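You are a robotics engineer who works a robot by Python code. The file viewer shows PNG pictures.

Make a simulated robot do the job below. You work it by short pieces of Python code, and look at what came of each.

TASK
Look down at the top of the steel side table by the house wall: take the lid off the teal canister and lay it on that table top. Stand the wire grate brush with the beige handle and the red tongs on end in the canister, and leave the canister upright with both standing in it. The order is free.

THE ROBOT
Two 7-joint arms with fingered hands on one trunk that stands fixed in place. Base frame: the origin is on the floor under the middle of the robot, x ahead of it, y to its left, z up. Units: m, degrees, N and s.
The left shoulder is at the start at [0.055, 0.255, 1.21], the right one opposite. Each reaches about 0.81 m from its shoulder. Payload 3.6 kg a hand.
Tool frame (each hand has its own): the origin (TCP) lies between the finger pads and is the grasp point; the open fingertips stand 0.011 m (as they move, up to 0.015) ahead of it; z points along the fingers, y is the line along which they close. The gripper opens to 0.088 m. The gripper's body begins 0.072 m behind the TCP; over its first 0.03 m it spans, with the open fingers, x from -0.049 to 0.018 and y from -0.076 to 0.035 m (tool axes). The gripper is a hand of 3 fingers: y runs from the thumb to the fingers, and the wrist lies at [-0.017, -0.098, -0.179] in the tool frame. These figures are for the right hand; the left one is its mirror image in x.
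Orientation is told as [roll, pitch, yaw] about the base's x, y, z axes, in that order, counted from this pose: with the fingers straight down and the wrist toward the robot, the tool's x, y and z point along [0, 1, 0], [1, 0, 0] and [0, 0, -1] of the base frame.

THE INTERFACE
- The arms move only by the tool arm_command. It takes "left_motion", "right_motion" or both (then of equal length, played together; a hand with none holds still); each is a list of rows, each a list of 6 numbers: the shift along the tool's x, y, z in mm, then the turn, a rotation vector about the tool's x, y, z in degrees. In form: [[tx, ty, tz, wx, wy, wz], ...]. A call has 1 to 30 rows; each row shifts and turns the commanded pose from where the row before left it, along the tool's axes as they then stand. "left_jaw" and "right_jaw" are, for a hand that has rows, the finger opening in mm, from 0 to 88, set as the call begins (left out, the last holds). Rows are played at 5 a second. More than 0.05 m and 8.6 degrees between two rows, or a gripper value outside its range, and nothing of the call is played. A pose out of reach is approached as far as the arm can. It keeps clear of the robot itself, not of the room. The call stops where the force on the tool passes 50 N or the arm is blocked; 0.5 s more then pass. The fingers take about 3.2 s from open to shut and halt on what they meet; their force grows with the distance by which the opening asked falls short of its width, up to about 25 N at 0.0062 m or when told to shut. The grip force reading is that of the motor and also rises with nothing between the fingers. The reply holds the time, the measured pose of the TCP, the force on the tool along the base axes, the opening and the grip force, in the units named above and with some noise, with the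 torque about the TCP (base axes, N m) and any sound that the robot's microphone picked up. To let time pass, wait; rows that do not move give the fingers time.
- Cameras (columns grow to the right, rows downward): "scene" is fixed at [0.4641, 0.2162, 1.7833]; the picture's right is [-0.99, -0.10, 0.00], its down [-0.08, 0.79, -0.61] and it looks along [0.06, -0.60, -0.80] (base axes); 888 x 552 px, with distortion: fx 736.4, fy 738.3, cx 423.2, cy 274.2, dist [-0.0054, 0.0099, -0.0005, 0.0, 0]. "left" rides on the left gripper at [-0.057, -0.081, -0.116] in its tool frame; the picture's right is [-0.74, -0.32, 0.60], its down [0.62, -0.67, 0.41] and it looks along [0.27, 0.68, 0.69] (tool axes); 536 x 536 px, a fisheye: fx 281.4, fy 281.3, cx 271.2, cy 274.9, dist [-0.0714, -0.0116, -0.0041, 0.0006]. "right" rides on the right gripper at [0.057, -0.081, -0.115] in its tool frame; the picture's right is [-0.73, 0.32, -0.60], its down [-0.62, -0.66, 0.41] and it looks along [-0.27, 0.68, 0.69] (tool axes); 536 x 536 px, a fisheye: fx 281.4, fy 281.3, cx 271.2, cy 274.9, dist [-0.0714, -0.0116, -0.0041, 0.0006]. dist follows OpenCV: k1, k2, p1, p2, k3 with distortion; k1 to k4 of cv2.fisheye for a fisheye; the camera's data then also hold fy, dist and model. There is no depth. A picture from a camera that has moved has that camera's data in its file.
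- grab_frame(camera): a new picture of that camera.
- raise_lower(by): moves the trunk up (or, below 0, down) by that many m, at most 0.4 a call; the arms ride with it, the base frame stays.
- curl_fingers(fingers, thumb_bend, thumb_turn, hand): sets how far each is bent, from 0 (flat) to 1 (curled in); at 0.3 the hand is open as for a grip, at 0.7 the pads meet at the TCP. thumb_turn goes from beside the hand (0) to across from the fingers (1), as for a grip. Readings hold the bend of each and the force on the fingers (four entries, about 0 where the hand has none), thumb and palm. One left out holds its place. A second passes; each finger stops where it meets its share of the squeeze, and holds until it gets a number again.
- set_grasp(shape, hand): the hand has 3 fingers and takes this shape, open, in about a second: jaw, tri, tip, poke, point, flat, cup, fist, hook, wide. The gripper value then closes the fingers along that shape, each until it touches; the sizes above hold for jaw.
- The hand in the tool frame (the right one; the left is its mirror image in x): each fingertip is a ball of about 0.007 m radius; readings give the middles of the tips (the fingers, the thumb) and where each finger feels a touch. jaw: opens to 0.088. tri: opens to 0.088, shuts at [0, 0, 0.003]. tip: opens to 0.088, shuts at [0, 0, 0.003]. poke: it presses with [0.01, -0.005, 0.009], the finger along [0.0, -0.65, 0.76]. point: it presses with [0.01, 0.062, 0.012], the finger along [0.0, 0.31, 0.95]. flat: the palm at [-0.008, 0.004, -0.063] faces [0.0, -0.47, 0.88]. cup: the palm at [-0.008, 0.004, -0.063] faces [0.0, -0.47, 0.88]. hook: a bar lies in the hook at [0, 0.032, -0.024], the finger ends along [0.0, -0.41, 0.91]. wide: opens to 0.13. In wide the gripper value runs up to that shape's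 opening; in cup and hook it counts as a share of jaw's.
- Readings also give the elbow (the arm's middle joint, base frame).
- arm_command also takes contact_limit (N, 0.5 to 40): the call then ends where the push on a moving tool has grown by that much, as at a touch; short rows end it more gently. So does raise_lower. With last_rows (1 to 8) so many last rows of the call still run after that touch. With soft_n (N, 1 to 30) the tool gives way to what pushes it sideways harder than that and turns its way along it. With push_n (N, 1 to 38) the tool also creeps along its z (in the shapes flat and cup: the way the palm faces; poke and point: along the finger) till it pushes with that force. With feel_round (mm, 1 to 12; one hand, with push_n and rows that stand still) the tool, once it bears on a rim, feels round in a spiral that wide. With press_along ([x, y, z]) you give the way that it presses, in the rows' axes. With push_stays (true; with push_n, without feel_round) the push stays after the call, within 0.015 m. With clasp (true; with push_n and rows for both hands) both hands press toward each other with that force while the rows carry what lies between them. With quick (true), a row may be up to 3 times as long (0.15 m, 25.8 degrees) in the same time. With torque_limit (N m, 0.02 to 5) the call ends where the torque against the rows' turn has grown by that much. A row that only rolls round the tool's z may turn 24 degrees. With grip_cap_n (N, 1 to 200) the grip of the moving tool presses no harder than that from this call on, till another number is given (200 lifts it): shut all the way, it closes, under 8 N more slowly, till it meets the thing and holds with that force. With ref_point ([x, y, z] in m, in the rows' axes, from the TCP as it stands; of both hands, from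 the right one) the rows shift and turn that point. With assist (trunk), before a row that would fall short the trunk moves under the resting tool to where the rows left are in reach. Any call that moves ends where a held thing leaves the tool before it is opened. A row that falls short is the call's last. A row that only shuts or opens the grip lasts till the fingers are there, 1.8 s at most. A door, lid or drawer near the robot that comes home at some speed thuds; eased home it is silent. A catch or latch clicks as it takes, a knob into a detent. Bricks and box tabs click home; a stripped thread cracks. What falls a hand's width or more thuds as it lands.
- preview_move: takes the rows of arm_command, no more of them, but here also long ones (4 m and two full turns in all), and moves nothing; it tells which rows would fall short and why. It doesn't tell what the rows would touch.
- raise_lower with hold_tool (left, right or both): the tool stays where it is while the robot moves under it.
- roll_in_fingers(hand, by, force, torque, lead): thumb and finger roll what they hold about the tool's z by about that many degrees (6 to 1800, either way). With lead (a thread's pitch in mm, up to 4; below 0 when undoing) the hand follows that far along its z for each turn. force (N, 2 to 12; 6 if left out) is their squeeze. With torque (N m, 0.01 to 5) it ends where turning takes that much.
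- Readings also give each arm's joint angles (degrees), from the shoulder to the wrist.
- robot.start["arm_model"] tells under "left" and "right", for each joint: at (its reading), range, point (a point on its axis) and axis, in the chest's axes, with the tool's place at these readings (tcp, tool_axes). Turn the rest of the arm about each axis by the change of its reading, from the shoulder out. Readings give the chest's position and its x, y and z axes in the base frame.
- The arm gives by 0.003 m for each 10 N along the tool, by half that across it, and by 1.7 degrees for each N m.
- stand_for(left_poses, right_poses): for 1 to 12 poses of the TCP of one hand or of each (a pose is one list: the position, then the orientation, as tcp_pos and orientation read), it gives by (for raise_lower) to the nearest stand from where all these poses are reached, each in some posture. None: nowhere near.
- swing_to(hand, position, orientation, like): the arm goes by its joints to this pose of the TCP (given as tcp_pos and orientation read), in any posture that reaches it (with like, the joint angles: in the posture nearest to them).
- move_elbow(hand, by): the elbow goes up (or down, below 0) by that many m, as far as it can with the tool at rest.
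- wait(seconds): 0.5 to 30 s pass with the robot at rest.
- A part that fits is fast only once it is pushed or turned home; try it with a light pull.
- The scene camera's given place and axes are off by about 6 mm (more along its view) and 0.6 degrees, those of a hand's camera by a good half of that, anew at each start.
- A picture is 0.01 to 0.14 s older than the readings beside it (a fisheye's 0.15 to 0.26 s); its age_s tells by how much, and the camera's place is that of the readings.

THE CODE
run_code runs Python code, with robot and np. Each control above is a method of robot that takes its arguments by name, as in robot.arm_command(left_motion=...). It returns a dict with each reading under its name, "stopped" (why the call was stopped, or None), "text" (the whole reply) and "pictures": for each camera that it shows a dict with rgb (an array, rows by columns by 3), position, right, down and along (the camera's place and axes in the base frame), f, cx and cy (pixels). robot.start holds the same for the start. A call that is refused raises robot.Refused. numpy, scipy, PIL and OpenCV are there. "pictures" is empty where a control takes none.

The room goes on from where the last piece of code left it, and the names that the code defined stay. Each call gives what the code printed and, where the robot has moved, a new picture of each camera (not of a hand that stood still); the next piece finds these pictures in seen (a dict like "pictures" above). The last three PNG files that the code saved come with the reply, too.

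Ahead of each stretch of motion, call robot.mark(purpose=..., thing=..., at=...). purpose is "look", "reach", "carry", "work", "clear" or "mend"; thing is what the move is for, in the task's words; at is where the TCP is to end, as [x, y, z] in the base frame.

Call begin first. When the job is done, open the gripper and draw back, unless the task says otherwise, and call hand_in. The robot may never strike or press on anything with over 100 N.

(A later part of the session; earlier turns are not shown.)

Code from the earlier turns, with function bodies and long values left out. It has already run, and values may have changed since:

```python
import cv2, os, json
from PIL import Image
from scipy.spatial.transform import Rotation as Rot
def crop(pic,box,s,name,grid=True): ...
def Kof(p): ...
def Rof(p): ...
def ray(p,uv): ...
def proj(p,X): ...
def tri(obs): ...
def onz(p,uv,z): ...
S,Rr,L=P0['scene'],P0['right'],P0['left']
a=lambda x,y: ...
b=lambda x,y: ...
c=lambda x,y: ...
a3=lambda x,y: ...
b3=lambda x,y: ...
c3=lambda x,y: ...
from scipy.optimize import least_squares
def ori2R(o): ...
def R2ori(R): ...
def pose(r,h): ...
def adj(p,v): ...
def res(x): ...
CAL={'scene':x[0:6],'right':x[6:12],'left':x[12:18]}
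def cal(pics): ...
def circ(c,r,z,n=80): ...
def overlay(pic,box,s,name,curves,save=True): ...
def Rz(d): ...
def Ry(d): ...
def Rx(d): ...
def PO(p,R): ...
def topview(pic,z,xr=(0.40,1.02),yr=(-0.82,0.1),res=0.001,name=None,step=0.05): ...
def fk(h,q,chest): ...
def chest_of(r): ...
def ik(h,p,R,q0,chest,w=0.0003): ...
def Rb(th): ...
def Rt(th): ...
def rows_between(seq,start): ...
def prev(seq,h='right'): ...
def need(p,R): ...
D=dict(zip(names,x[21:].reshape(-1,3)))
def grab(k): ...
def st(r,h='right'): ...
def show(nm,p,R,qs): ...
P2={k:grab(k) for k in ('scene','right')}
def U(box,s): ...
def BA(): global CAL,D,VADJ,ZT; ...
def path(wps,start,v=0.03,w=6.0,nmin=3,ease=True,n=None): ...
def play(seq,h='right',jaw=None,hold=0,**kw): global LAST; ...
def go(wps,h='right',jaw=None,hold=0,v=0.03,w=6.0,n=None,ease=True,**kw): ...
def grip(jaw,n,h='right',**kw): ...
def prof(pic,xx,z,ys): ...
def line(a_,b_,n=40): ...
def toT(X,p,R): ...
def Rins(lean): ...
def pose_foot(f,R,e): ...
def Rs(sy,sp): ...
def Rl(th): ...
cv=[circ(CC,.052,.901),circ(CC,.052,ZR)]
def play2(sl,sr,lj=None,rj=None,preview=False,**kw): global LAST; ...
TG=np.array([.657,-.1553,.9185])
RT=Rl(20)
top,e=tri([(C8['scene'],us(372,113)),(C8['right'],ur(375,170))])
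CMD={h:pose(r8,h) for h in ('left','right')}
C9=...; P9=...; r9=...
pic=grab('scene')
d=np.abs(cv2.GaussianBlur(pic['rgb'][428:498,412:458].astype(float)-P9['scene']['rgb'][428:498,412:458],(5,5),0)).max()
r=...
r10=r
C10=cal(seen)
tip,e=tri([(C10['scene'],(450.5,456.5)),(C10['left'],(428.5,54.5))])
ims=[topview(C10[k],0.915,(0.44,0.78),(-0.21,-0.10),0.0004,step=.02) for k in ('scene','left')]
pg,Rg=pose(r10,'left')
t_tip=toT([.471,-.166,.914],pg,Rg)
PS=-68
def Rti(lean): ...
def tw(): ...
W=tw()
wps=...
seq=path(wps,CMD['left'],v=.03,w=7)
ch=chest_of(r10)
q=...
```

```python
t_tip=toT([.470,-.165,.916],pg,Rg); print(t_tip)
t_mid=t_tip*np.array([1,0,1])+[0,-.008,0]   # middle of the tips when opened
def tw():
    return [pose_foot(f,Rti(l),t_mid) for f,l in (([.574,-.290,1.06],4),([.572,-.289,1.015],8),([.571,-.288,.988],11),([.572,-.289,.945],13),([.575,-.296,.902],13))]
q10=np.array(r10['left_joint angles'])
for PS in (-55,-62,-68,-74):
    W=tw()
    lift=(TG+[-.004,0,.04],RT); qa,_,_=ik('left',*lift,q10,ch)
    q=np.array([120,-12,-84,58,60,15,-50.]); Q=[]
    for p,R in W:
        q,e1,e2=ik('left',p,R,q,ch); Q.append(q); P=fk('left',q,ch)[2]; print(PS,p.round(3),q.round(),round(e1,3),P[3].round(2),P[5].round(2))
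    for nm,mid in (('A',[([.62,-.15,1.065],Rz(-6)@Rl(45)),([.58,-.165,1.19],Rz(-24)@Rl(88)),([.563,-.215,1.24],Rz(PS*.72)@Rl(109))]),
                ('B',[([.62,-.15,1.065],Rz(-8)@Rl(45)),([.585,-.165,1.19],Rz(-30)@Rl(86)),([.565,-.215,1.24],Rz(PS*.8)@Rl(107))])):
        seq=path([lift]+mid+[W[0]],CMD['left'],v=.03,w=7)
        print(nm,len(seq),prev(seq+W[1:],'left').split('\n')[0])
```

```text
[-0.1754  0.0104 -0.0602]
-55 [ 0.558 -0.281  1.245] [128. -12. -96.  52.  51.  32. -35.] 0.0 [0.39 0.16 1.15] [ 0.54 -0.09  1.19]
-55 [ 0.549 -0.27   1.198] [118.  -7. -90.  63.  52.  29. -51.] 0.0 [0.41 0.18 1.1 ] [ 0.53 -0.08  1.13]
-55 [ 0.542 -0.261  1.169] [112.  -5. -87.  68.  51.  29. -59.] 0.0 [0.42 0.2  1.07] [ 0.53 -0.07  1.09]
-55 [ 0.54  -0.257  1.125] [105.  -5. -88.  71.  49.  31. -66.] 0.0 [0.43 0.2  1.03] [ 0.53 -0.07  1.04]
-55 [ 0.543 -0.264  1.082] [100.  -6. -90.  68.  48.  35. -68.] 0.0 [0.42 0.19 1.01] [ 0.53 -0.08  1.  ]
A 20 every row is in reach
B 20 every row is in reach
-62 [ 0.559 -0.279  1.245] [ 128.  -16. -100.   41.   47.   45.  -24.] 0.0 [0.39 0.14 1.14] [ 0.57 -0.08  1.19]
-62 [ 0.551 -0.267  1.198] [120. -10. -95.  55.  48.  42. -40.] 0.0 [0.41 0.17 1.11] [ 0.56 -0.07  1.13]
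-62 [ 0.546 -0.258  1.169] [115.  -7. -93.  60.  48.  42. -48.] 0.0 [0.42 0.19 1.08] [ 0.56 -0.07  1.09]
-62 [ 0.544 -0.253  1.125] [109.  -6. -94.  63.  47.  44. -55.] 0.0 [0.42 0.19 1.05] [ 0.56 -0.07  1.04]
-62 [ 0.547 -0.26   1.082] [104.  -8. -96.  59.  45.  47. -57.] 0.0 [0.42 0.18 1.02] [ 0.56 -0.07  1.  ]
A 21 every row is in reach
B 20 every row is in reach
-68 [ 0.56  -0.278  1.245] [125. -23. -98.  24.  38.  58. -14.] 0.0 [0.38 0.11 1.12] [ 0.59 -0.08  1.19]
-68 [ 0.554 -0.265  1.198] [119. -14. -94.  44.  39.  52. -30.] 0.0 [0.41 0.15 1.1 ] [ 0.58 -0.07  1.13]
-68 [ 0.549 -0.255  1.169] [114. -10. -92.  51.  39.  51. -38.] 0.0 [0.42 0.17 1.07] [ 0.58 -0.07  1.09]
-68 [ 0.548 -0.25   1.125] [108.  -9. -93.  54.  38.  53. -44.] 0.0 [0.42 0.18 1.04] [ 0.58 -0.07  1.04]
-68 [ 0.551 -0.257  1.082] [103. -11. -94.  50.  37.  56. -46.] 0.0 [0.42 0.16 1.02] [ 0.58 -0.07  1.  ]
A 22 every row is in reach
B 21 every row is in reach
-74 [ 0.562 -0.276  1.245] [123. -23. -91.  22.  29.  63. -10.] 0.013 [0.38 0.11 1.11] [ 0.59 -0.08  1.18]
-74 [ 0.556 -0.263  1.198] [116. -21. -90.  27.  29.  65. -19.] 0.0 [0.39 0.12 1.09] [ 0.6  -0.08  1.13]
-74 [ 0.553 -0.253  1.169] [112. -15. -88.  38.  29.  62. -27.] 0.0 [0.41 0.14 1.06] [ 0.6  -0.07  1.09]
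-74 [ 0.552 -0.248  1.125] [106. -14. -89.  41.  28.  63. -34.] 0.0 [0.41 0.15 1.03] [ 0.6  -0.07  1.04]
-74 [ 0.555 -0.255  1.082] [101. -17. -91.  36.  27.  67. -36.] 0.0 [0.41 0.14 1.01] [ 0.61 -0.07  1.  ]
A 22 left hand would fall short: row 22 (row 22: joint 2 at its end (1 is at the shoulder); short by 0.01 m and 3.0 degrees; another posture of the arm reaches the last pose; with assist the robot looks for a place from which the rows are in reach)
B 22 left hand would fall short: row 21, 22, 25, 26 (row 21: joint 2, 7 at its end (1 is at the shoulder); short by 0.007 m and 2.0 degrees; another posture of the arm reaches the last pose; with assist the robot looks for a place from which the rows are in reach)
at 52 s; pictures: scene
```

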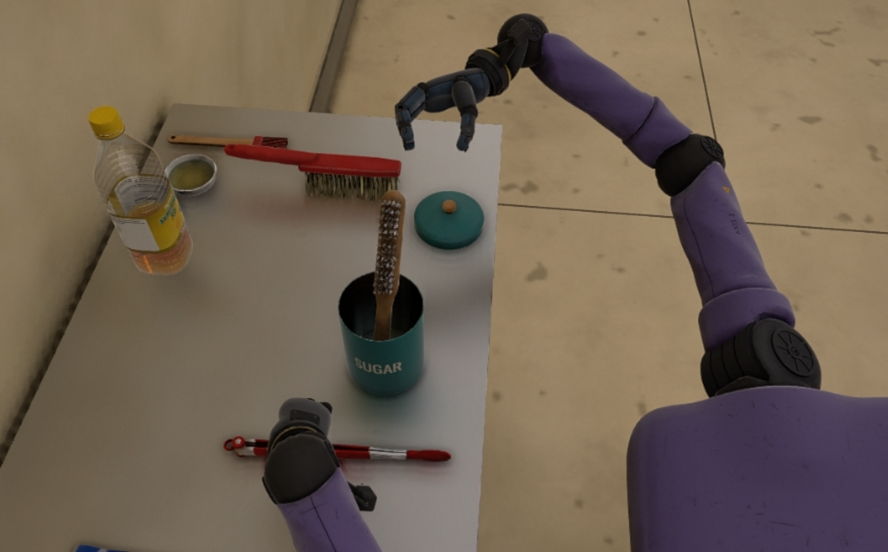

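```python
PS=-66; W=tw()
mid=[([.62,-.15,1.065],Rz(-6)@Rl(45)),([.58,-.165,1.19],Rz(-24)@Rl(88)),([.563,-.215,1.24],Rz(PS*.72)@Rl(109))]
seq=path([lift]+mid+[W[0]],CMD['left'],v=.028,w=6.5)
t=prev(seq+W[1:],'left'); print(len(seq),t)
if 'every row' in t:
    robot.mark(purpose='carry',thing='red tongs',at=W[-1][0].tolist())
    r11=r=play(seq,'left',hold=2); st(r,'left'); print(CMD['left'][0])
    P11={k:grab(k) for k in ('scene','right','left')}; C11=cal(P11)
    p,R=pose(r,'left'); tl_=[line(p+R@t_tip,p,20),line([.5736,-.26,.905],top)]
    overlay(C11['scene'],(300,100,480,410),4,'a.png',cv+tl_)
    overlay(C11['left'],(290,0,536,250),4,'b.png',cv+tl_)
    overlay(C11['right'],(60,200,320,460),4,'c.png',cv+tl_)
```

```text
23 every row is in reach
left fingertips at the last pose, as now bent (base frame): [[0.54, -0.268, 1.076], [0.536, -0.258, 1.093], [0.56, -0.253, 1.084]]
t 57.4 stopped None
  tcp_pos [0.5576, -0.2771, 1.2462]
  orientation [114.1, 0.4, -156.0]
  force [1.3, 0.7, -0.9]
  moment [0.02, 0.0, 0.04]
  finger_gap 0.0082
  gripper_force 22.2
  finger forces [9.4, 10.7, 0.0, 0.0, 20.2, 0.0]
  fingertips [[-0.0106, 0.0099, 0.0028], [0.01, 0.009, 0.003], [0.0006, -0.0139, 0.0019]]
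  joint angles [126.5, -17.3, -95.3, 36.0, 38.3, 50.5, -18.3]
  elbow [0.3861, 0.1308, 1.1315]
  * left_mean force [0.29, -0.13, -1.01]
  * left_touch [[-0.0105, 0.0043, 0.0029], [0.0103, 0.0046, 0.003], [0.0, -0.0091, 0.0023]]
  * right_mean force [0.13, -0.2, 0.09]
  * left joints allow a turn about the tool's z of [110.0, -60.0]
  chest [0.1027, -0.0022, 1.0307]
[ 0.56   -0.2783  1.2447]
at 57 s; pictures: scene, left, a.png, b.png, c.png
```

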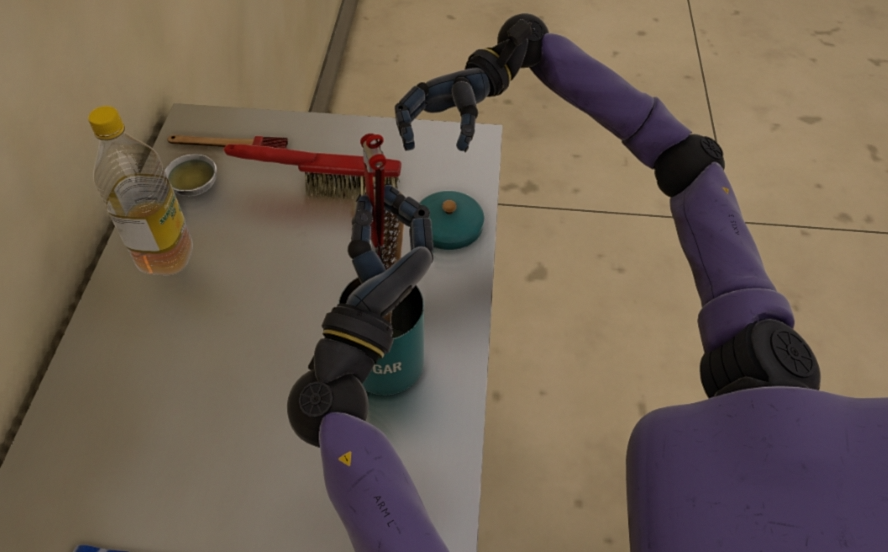

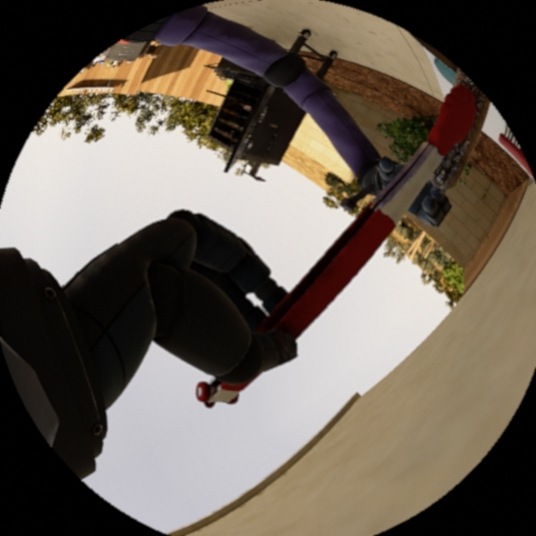

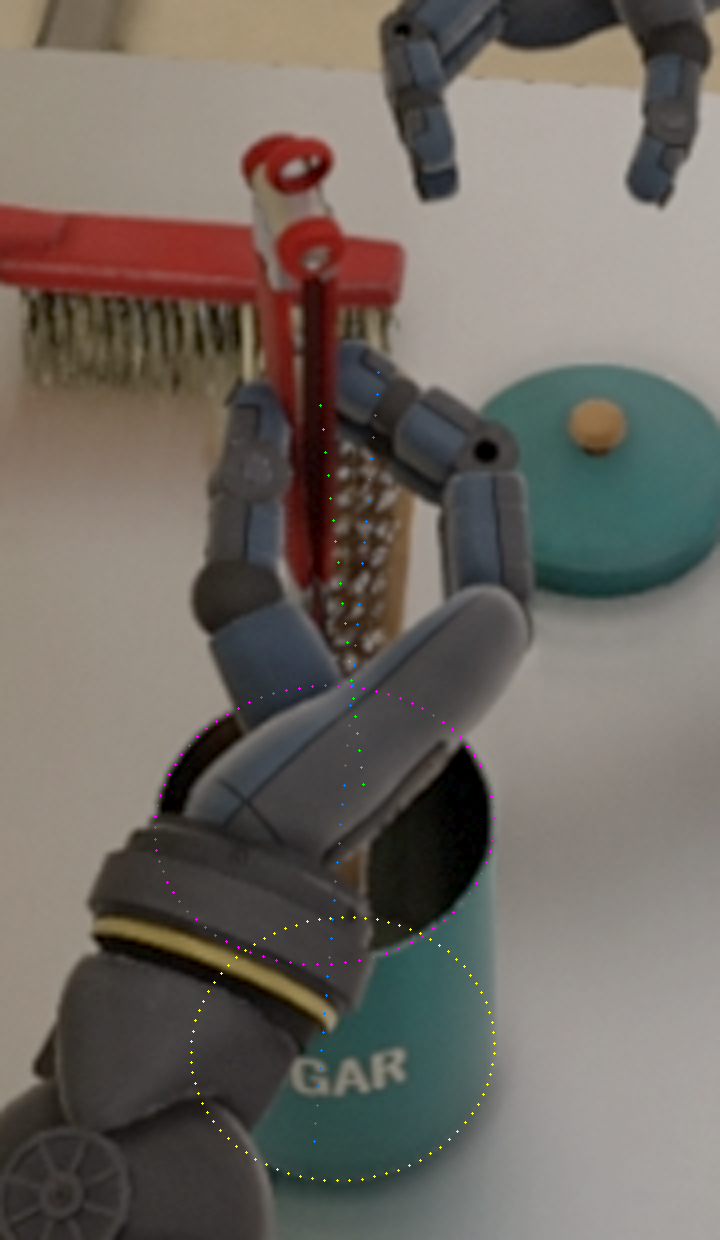

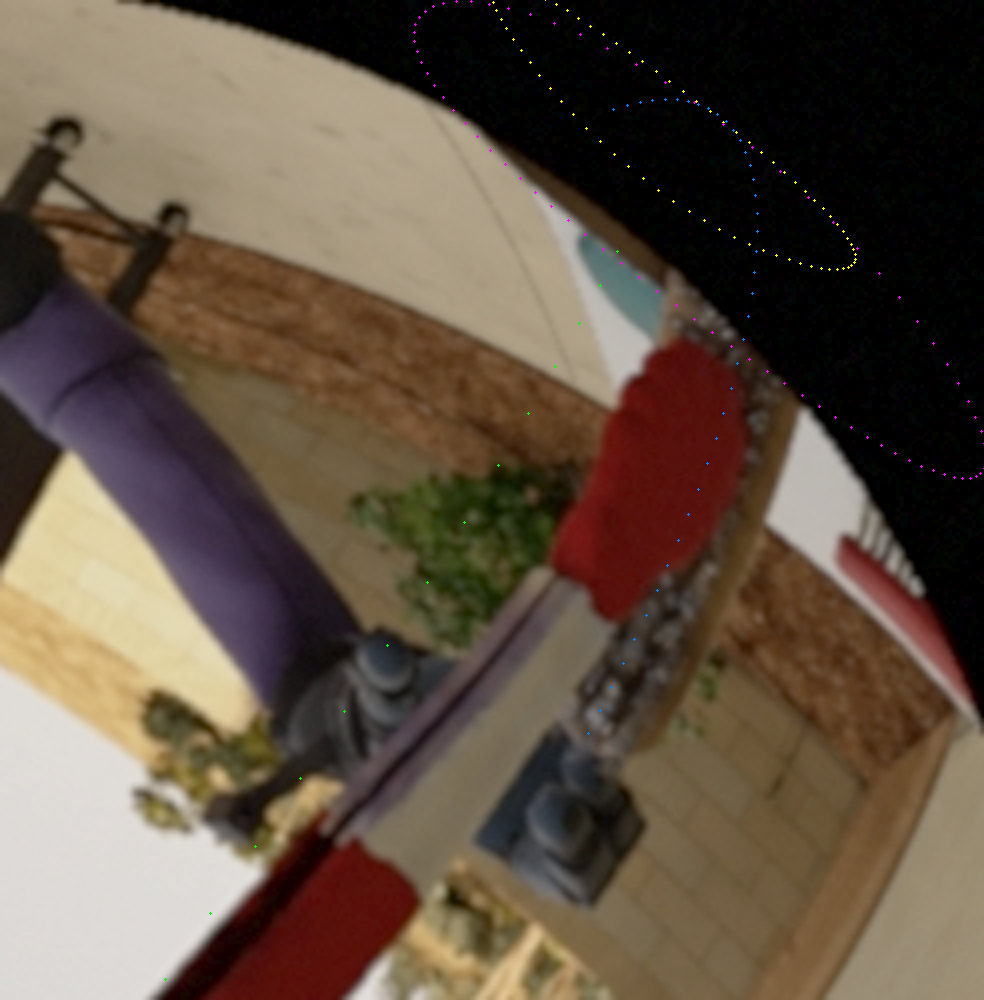

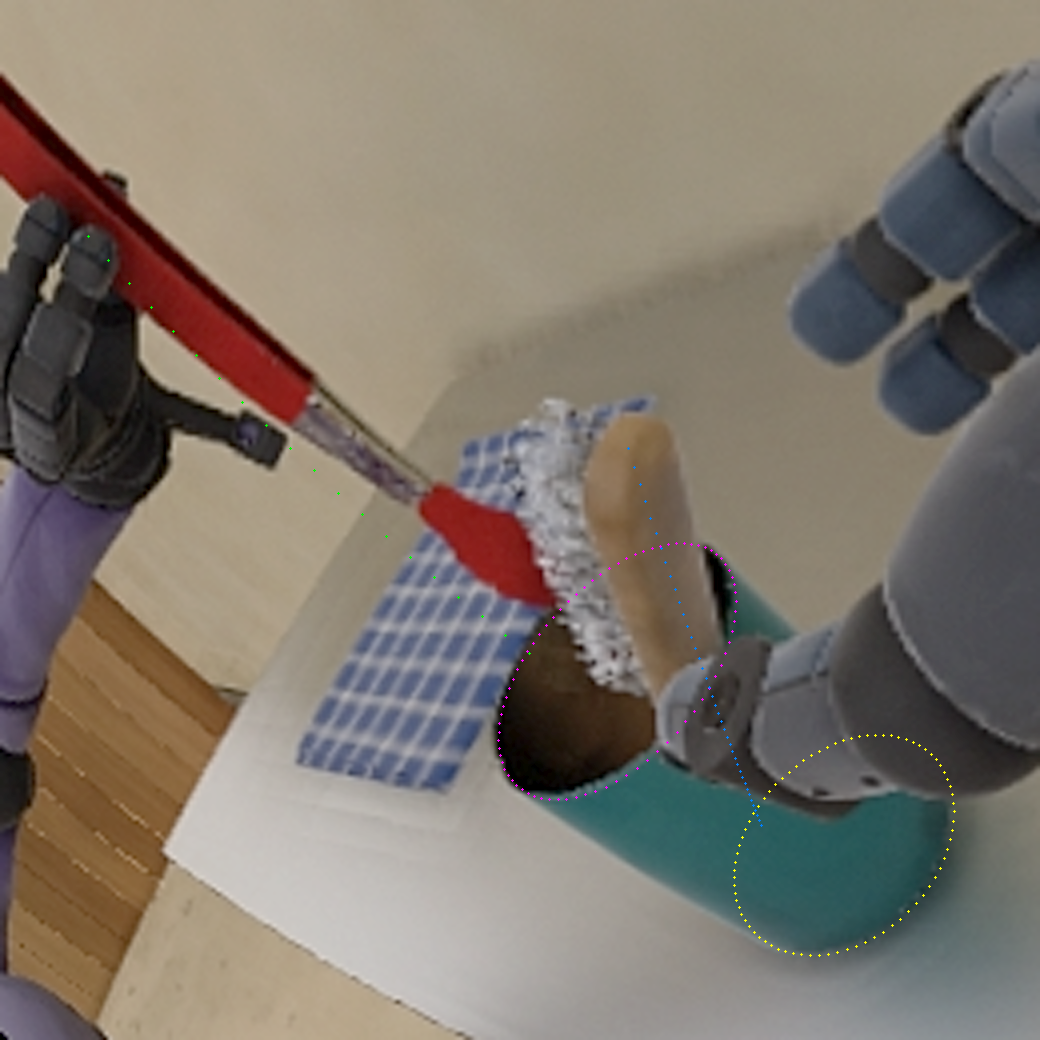

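```python
ul=U((290,0),4); ur=U((60,200),4); us=U((300,100),4)
p,R=pose(r11,'left')
A_,e=tri([(C11['left'],ul(577,590)),(C11['right'],ur(427,497))]); print(A_,e,toT(A_,p,R))
B_,e=tri([(C11['left'],ul(366,866)),(C11['right'],ur(307,399))]); print(B_,e,toT(B_,p,R))
Pv,e=tri([(C11['left'],(201,392)),(C11['scene'],us(317,259))]); print(Pv,e,toT(Pv,p,R))
ax=(A_-B_)/np.linalg.norm(A_-B_); print(ax,np.linalg.norm(A_-B_))
T_=A_+ax*.055; print(T_,toT(T_,p,R),(proj(C11['left'],T_)[0]-[290,0]+.5)*4,(proj(C11['right'],T_)[0]-[60,200]+.5)*4)
crop(P11['right'],(10,170,150,330),6,'a.png')
```

```text
[ 0.5712 -0.2979  1.1182] [[1.1, 1.6], [-0.2, 0.8]] [-0.1269 -0.0031 -0.0298]
[ 0.565  -0.3018  1.1658] [[-0.7, 1.7], [0.5, 0.7]] [-0.0838  0.0039 -0.0095]
[ 0.5516 -0.254   1.3185] [[0.0, 0.0], [-0.0, 0.0]] [ 0.0756 -0.0044  0.008 ]
[ 0.1305  0.0808 -0.9882] 0.04811529098689153
[ 0.5784 -0.2935  1.0639] [-0.1761 -0.0111 -0.0531] [752.5085 338.3529] [548.5931 594.1267]
at 57 s; pictures: a.png
```

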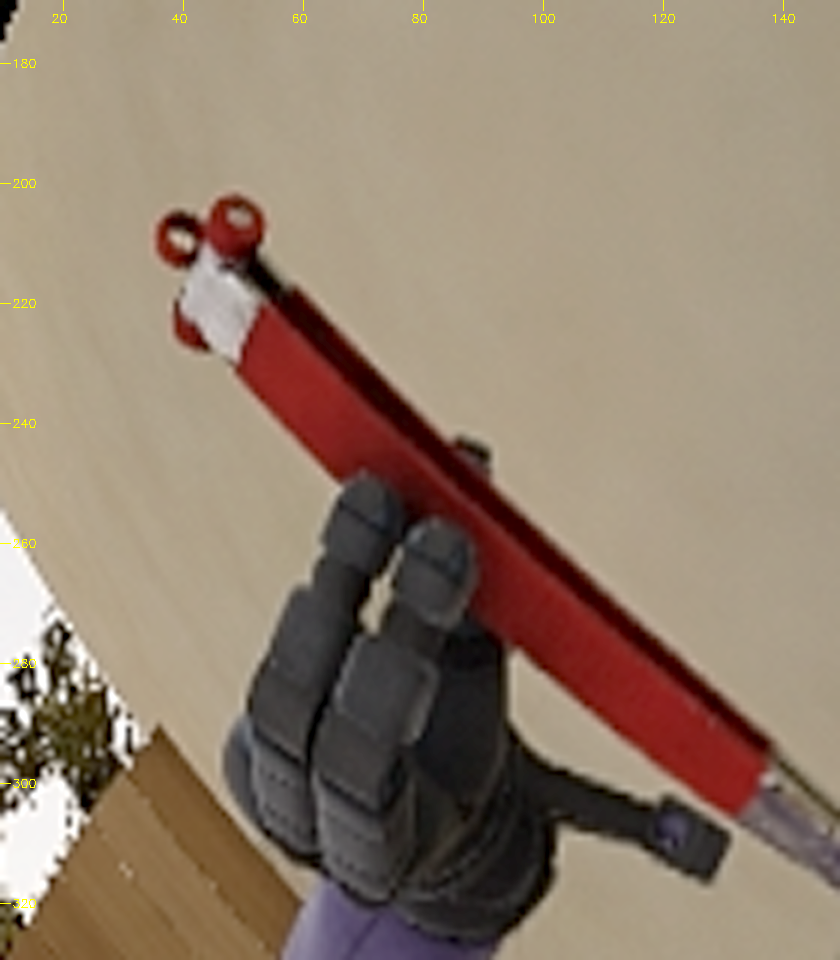

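```python
ur2=U((10,170),6)
ob=[('left',(201,392),(0,0,.0135),1),('scene',us(317,259),(0,0,.0145),.7),('right',ur2(237,224),(0,0,-.012),1),('scene',us(300,165),(-.014,0,0),.7),('right',ur2(181,239),(-.014,0,0),1),
('scene',us(314,585),(.161,0,.008),1),('left',ul(333,833),(.161,0,.008),2),('right',ur(316,381),(.161,0,-.008),1.5),('left',ul(695,343),(.261,0,0),3),('left',ul(575,590),(.206,0,0),2.5),('right',ur(428,497),(.206,0,0),1.5)]
Rinit=np.array([[0,0,-1],[.91,.41,0],[-.41,.91,0]]).T; Rinit[:,1]=np.cross(Rinit[:,2],Rinit[:,0]); Rinit=Rot.from_matrix(Rinit).as_matrix()
def rs(x):
    Rm=Rot.from_rotvec(x[3:]).as_matrix()@Rinit
    return np.concatenate([(proj(C11[k],x[:3]+Rm@np.array(m))[0]-uv)/s for k,uv,m,s in ob])
s=least_squares(rs,np.r_[.556,-.267,1.318,0,0,0],x_scale=.01); print(s.fun.reshape(-1,2).round(1).tolist())
Rm=Rot.from_rotvec(s.x[3:]).as_matrix()@Rinit; pv=s.x[:3]
T_=pv+Rm[:,0]*.261; print(pv,Rm.T,T_); print('tool',toT(pv,p,R),toT(T_,p,R),Rm.T@R)
```

```text
[[0.3, 0.6], [0.3, -0.9], [0.5, 1.6], [-0.0, 0.2], [1.7, 0.1], [1.4, 1.3], [-0.6, 0.6], [0.2, 1.9], [2.0, 2.4], [-1.0, 1.3], [-0.4, 0.7]]
[ 0.5568 -0.2668  1.3223] [[ 0.0587 -0.1703 -0.9836]
 [-0.9241 -0.3819  0.011 ]
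 [-0.3775  0.9084 -0.1798]] [ 0.5721 -0.3112  1.0656]
tool [ 0.0734 -0.004   0.0222] [-0.18    0.0019 -0.0399] [[-0.9711  0.0225 -0.2378]
 [ 0.0274  0.9995 -0.0173]
 [ 0.2373 -0.0233 -0.9712]]
at 57 s; pictures: none, as the robot has not moved
```

```python
t_tip=toT(T_,p,R)
CMD['left']=(0.5*(CMD['left'][0]+p),CMD['left'][1])
wps=[pose_foot([.562,-.291,1.052],Rti(4),t_tip),pose_foot([.5557,-.2925,.991],Rti(5),t_tip)]
t=prev(wps,'left'); print(t)
if 'every row' in t:
    robot.mark(purpose='carry',thing='red tongs',at=[.545,-.262,1.082])
    r=go(wps,h='left',v=.013); st(r,'left')
    if not r['stopped']:
        r=grip(25,4,h='left'); st(r,'left')
r12=r; P12={k:grab(k) for k in ('scene','right','left')}; C12=cal(P12)
p,R=pose(r,'left'); tl_=[line(p+R@t_tip,p,20),line([.5736,-.26,.905],top)]
overlay(C12['scene'],(300,140,480,410),4,'a.png',cv+tl_)
overlay(C12['left'],(220,50,536,380),3,'b.png',cv+tl_)
overlay(C12['right'],(40,220,300,460),4,'c.png',cv+tl_)
```

```text
every row is in reach
left fingertips at the last pose, as now bent (base frame): [[0.535, -0.265, 1.164], [0.532, -0.257, 1.182], [0.554, -0.251, 1.172]]
t 59.7 stopped None
  tcp_pos [0.5416, -0.2545, 1.1716]
  orientation [115.0, 0.2, -156.3]
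  force [-0.3, 0.9, -0.5]
  moment [0.04, 0.0, 0.0]
  finger_gap 0.0081
  gripper_force 21.9
  finger forces [9.7, 10.4, 0.1, 0.1, 20.2, 0.1]
  fingertips [[-0.0106, 0.0099, 0.0028], [0.01, 0.009, 0.003], [0.0006, -0.0139, 0.0019]]
  joint angles [117.4, -5.6, -92.7, 61.0, 39.7, 42.1, -34.7]
  elbow [0.4161, 0.1934, 1.095]
  * left_touch [[-0.0098, 0.0047, 0.0026], [0.0096, 0.0049, 0.0032], [0.0, -0.0086, 0.0016]]
  * left joints allow a turn about the tool's z of [240.0, -200.0]
  chest [0.1023, -0.0024, 1.0317]
t 61.3 stopped None
  tcp_pos [0.5409, -0.2553, 1.1727]
  orientation [115.0, 0.2, -156.3]
  force [0.1, 0.8, 0.1]
  moment [-0.01, -0.01, -0.02]
  finger_gap 0.0216
  gripper_force 0.0
  finger forces [0.1, 0.0, 0.0, 0.1, 0.0, 0.0]
  fingertips [[-0.0095, 0.0187, 0.0033], [0.01, 0.0193, 0.0026], [-0.0001, -0.0164, 0.0008]]
  joint angles [117.4, -5.8, -92.7, 60.7, 39.6, 42.2, -34.7]
  elbow [0.417, 0.1928, 1.0906]
  * left_mean force [-0.1, -0.02, -0.53]
  * right_mean force [-0.01, -0.04, -0.16]
  * left joints allow a turn about the tool's z of [240.0, -200.0]
  chest [0.1022, -0.0025, 1.0317]
at 62 s; pictures: scene, left, a.png, b.png, c.png
```

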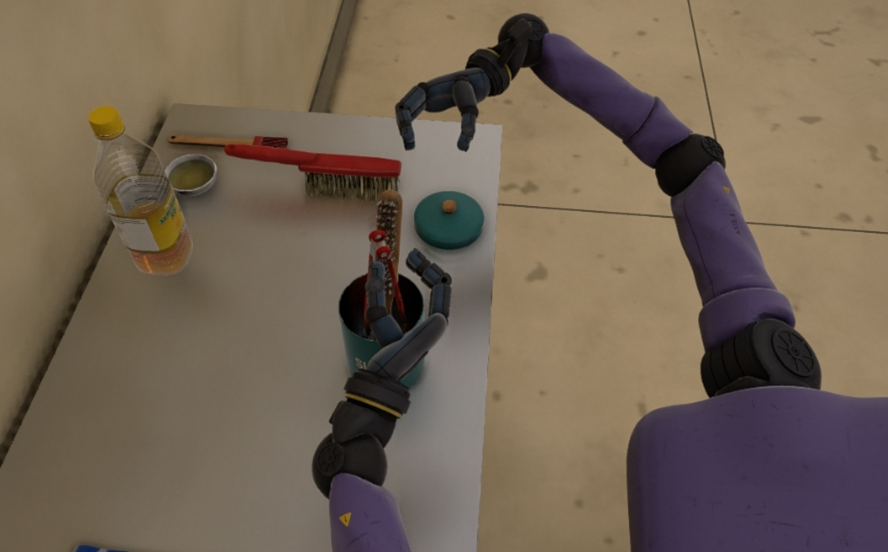

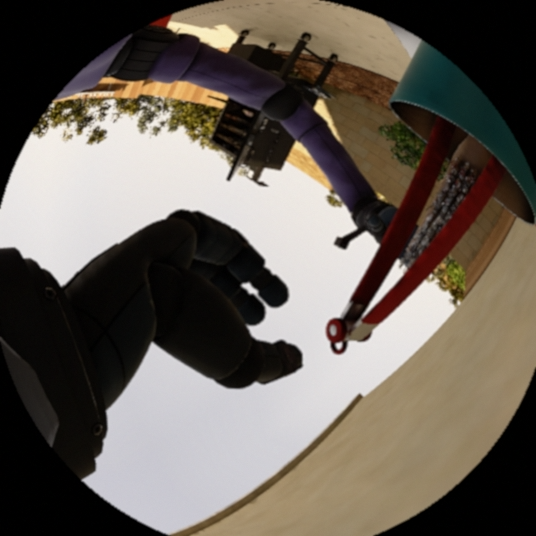

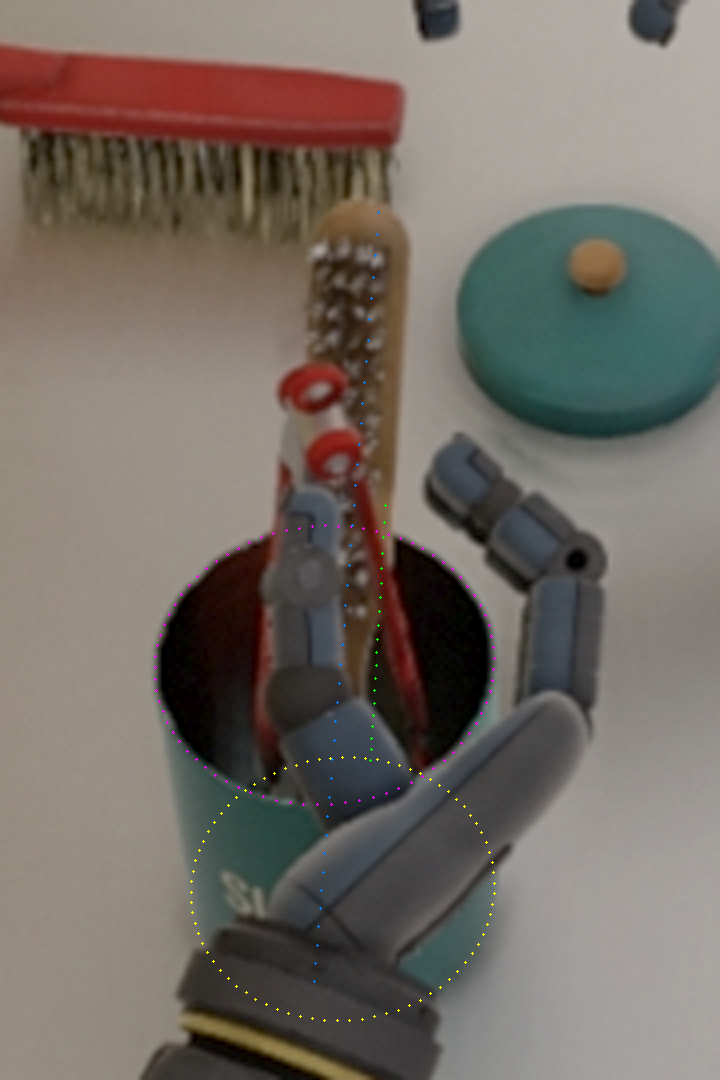

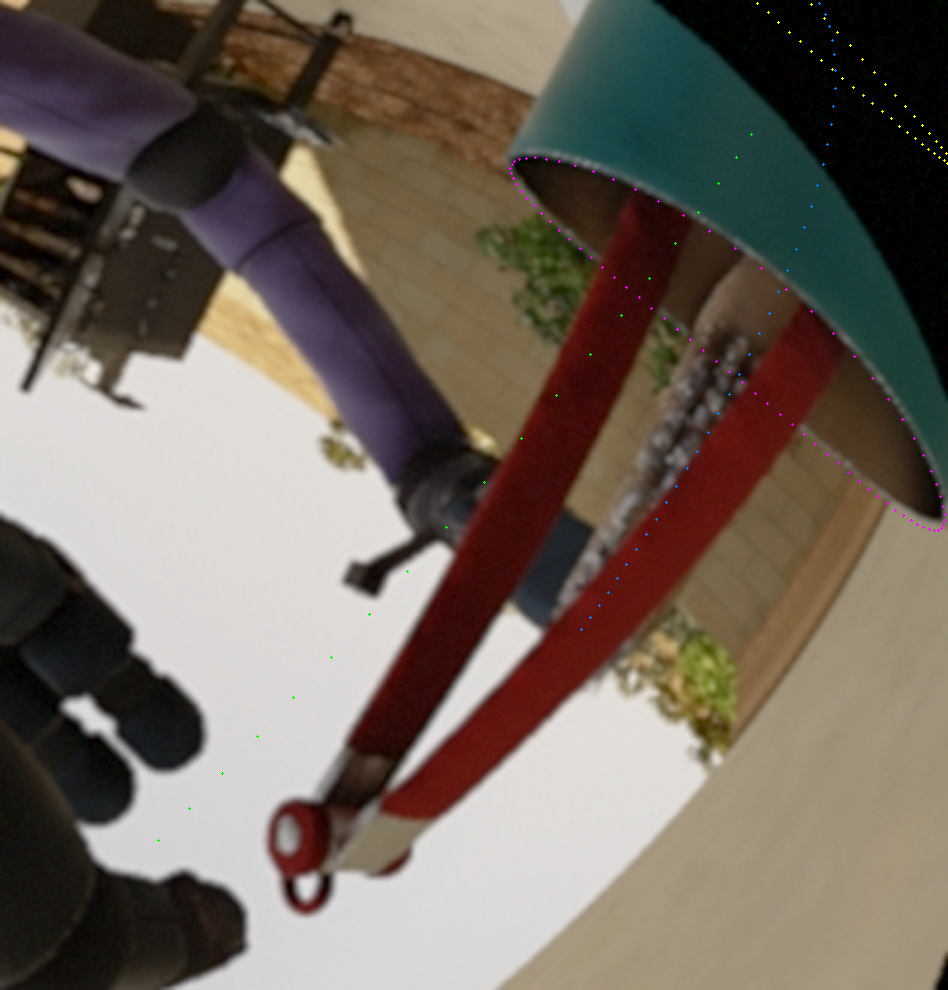

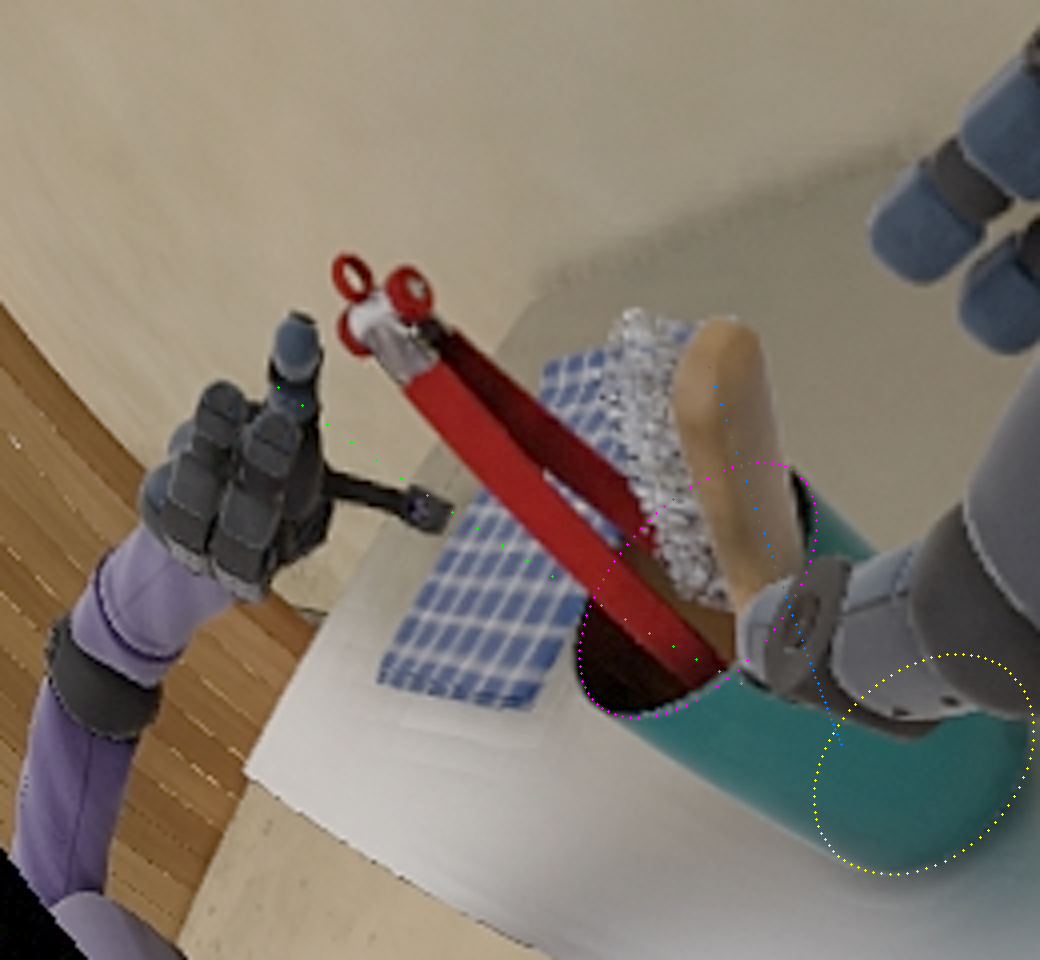

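```python
us=U((300,140),4); ul=U((220,50),3); ur=U((40,220),4)
ring,e=tri([(C12['scene'],us(319,389)),(C12['left'],ul(307,884)),(C12['right'],ur(352,278))]); print('ring',ring,e,toT(ring,p,R), r12.get('heard'))
pl_,Rl0=CMD['left']; pr0,Rr0=CMD['right']
LEND=(np.array([.49,-.12,1.20]),Rz(-55)@Rl(100)); REND=(np.array([.485,-.535,1.15]),Rr0)
sl=path([(pl_+[-.016,.037,.004],Rl0),LEND],CMD['left'],v=.016); sr=path([REND],CMD['right'],n=len(sl))
t=play2(sl,sr,preview=True); print(len(sl),t)
if 'every row' in t and ring[2]<1.185:
    robot.mark(purpose='clear',thing='red tongs',at=LEND[0].tolist())
    r=play2(sl,sr,lj=88,rj=88); print(r['stopped'],r.get('heard'))
    Pa=grab('scene')
    r13=r=robot.wait(seconds=2); st(r,'left'); print(r['right_tcp_pos'],r['right_finger_gap'])
    P13={k:grab(k) for k in ('scene','right','left')}; C13=cal(P13)
    print('change in 2 s',np.abs(cv2.GaussianBlur(Pa['rgb'][185:400,320:440].astype(float)-P13['scene']['rgb'][185:400,320:440],(5,5),0)).max())
    overlay(C13['scene'],(300,160,500,410),4,'a.png',cv)
    overlay(C13['left'],(236,100,536,400),3,'b.png',cv)
    overlay(C13['right'],(100,220,330,440),4,'c.png',cv)
```

```text
ring [ 0.5651 -0.2894  1.1798] [[-2.1, -2.0], [3.8, 1.8], [-2.5, 4.0]] [-0.0109 -0.0085  0.0401] None
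12 every row is in reach
left fingertips at the last pose, as now bent (base frame): [[0.476, -0.136, 1.191], [0.474, -0.133, 1.211], [0.507, -0.111, 1.201]]
right fingertips at the last pose, as now bent (base frame): [[0.52, -0.53, 1.158], [0.52, -0.536, 1.138], [0.451, -0.532, 1.148]]
None None
t 68.0 stopped None
  tcp_pos [0.4894, -0.1197, 1.1991]
  orientation [100.1, 0.2, -145.0]
  force [0.2, 0.8, 0.5]
  moment [0.0, 0.02, 0.02]
  finger_gap 0.0875
  gripper_force 0.0
  finger forces [0.0, 0.0, 0.1, 0.0, 0.0, 0.0]
  fingertips [[-0.0098, 0.0507, 0.0023], [0.0099, 0.051, 0.0029], [0.0, -0.0528, 0.0005]]
  joint angles [131.9, 25.1, -92.9, 103.7, 47.7, 14.8, -26.9]
  elbow [0.3787, 0.3643, 1.1603]
  * left_mean force [-0.06, -0.04, -0.19]
  * right_mean force [-0.09, 0.28, -0.18]
  chest [0.1021, -0.002, 1.0313]
[0.486, -0.5364, 1.149] 0.0826
change in 2 s 10.21484375
at 68 s; pictures: scene, right, left, a.png, b.png, c.png
```

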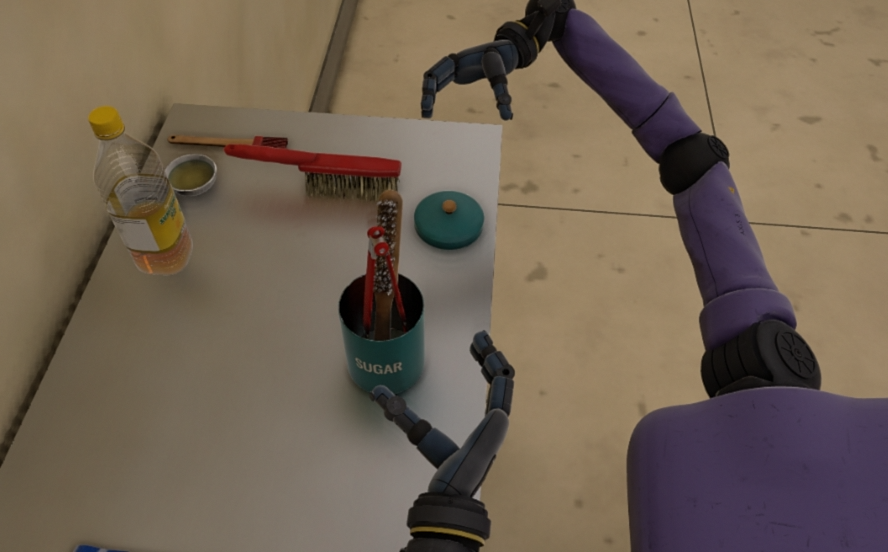

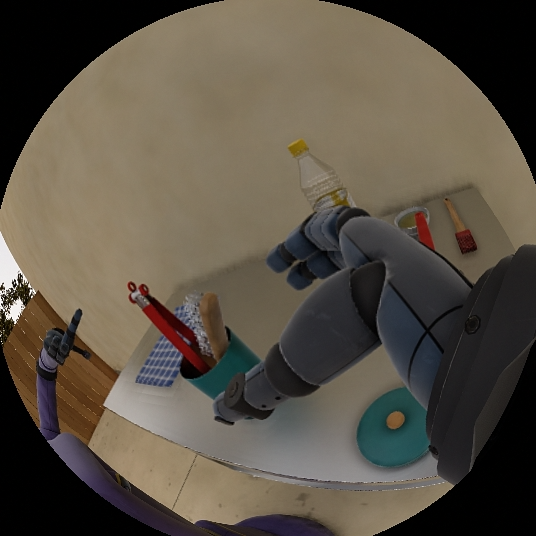

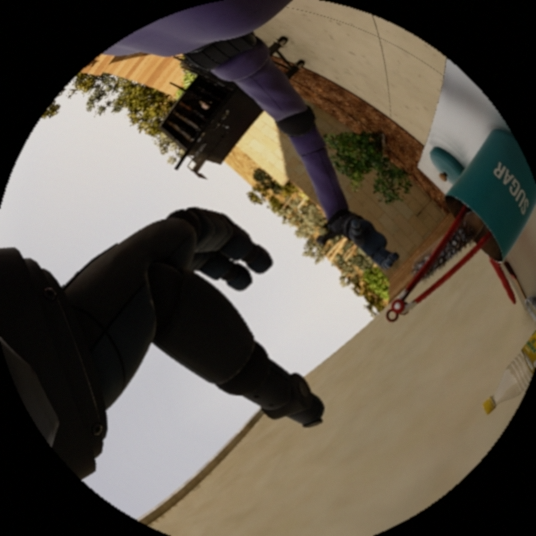

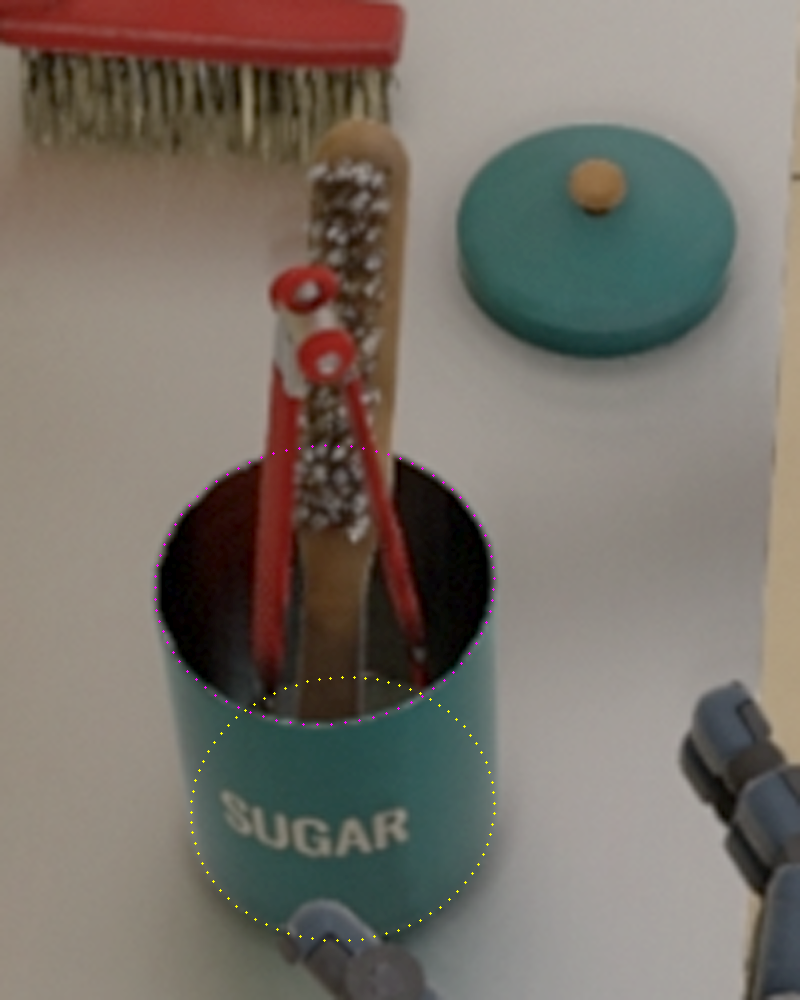

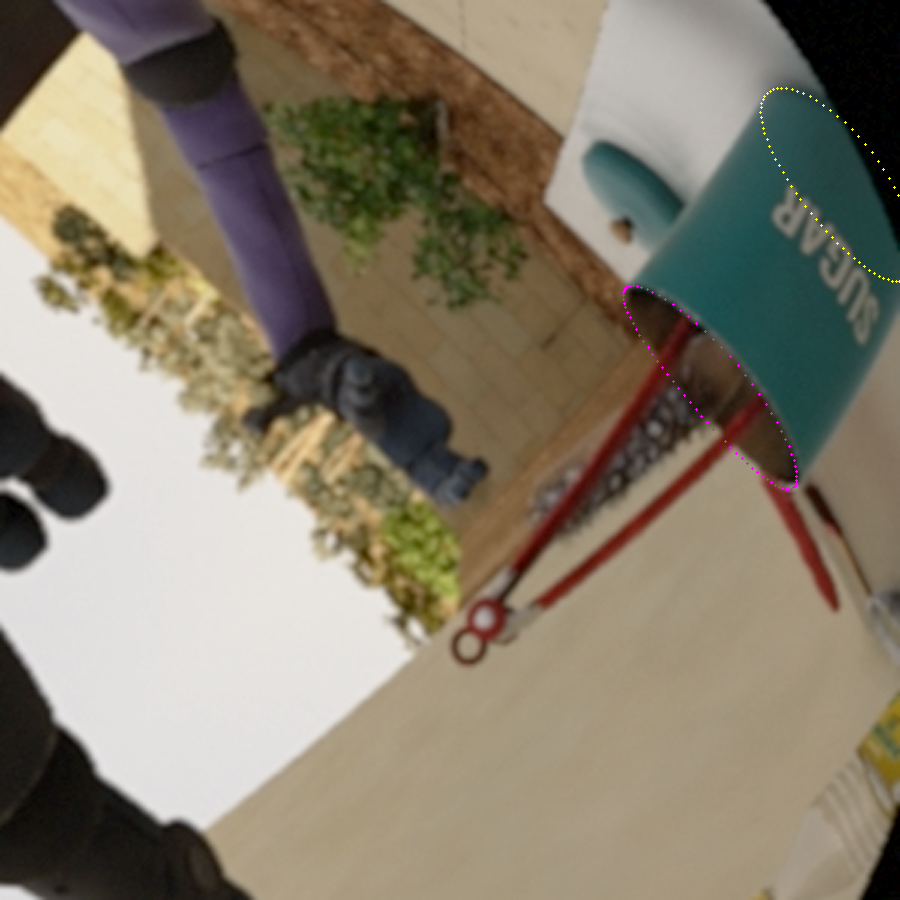

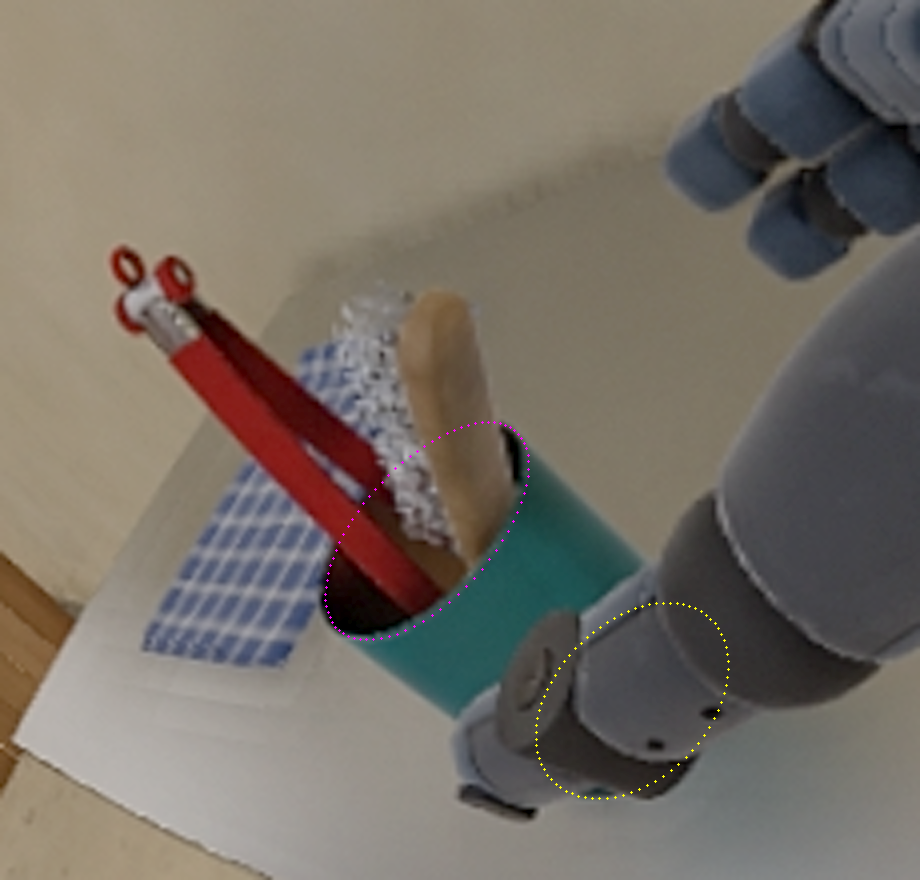

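```python
us=U((300,160),4); ul=U((236,100),3); ur=U((100,220),4)
print('ring',tri([(C13['scene'],us(308,290)),(C13['left'],ul(468,646)),(C13['right'],ur(128,266))]))
print('brush top',tri([(C13['scene'],us(362,132)),(C13['right'],ur(438,315))]))
Image.fromarray(np.hstack([S['rgb'][80:552,50:510],P13['scene']['rgb'][80:552,50:510],np.clip(np.abs(S['rgb'].astype(int)-P13['scene']['rgb'])*3,0,255).astype(np.uint8)[80:552,50:510]])).save('a.png')
print('cloth corners',proj(C13['right'],[D['cloth_nr'],D['cloth_fr']]),ur(280,668))
```

```text
ring (array([ 0.5662, -0.2929,  1.1796]), [[0.1, 0.3], [-1.3, 1.0], [1.1, 0.5]])
brush top (array([ 0.5686, -0.4036,  1.1248]), [[-0.0, 0.0], [0.0, -0.1]])
cloth corners [[171.3478 386.8542]
 [219.3193 296.7366]] (169.5, 386.5)
at 68 s; pictures: a.png
```

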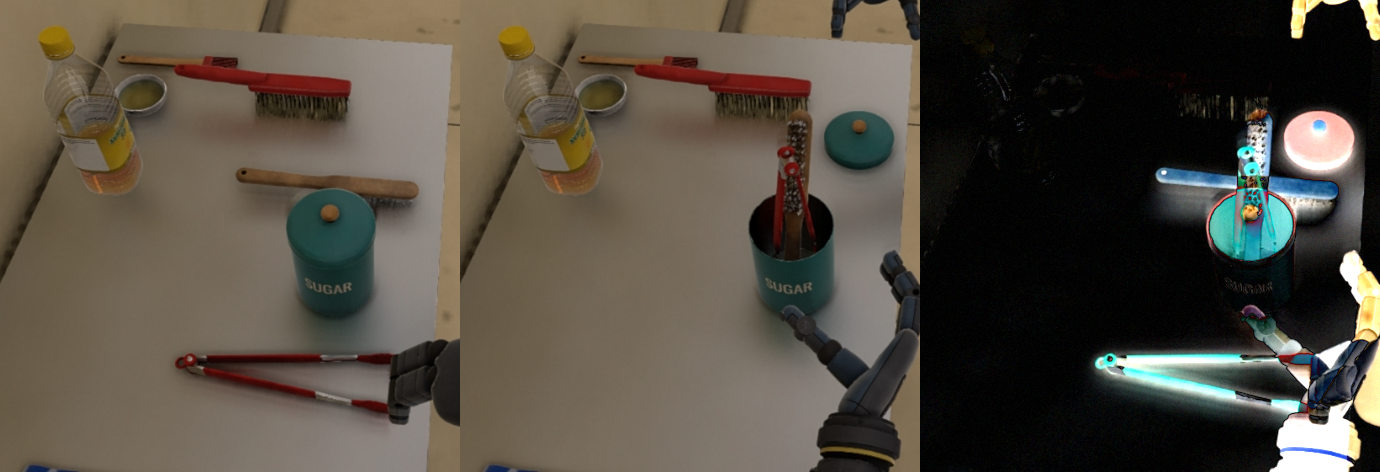

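Request:
hand_in()

```text
Handed in.
```

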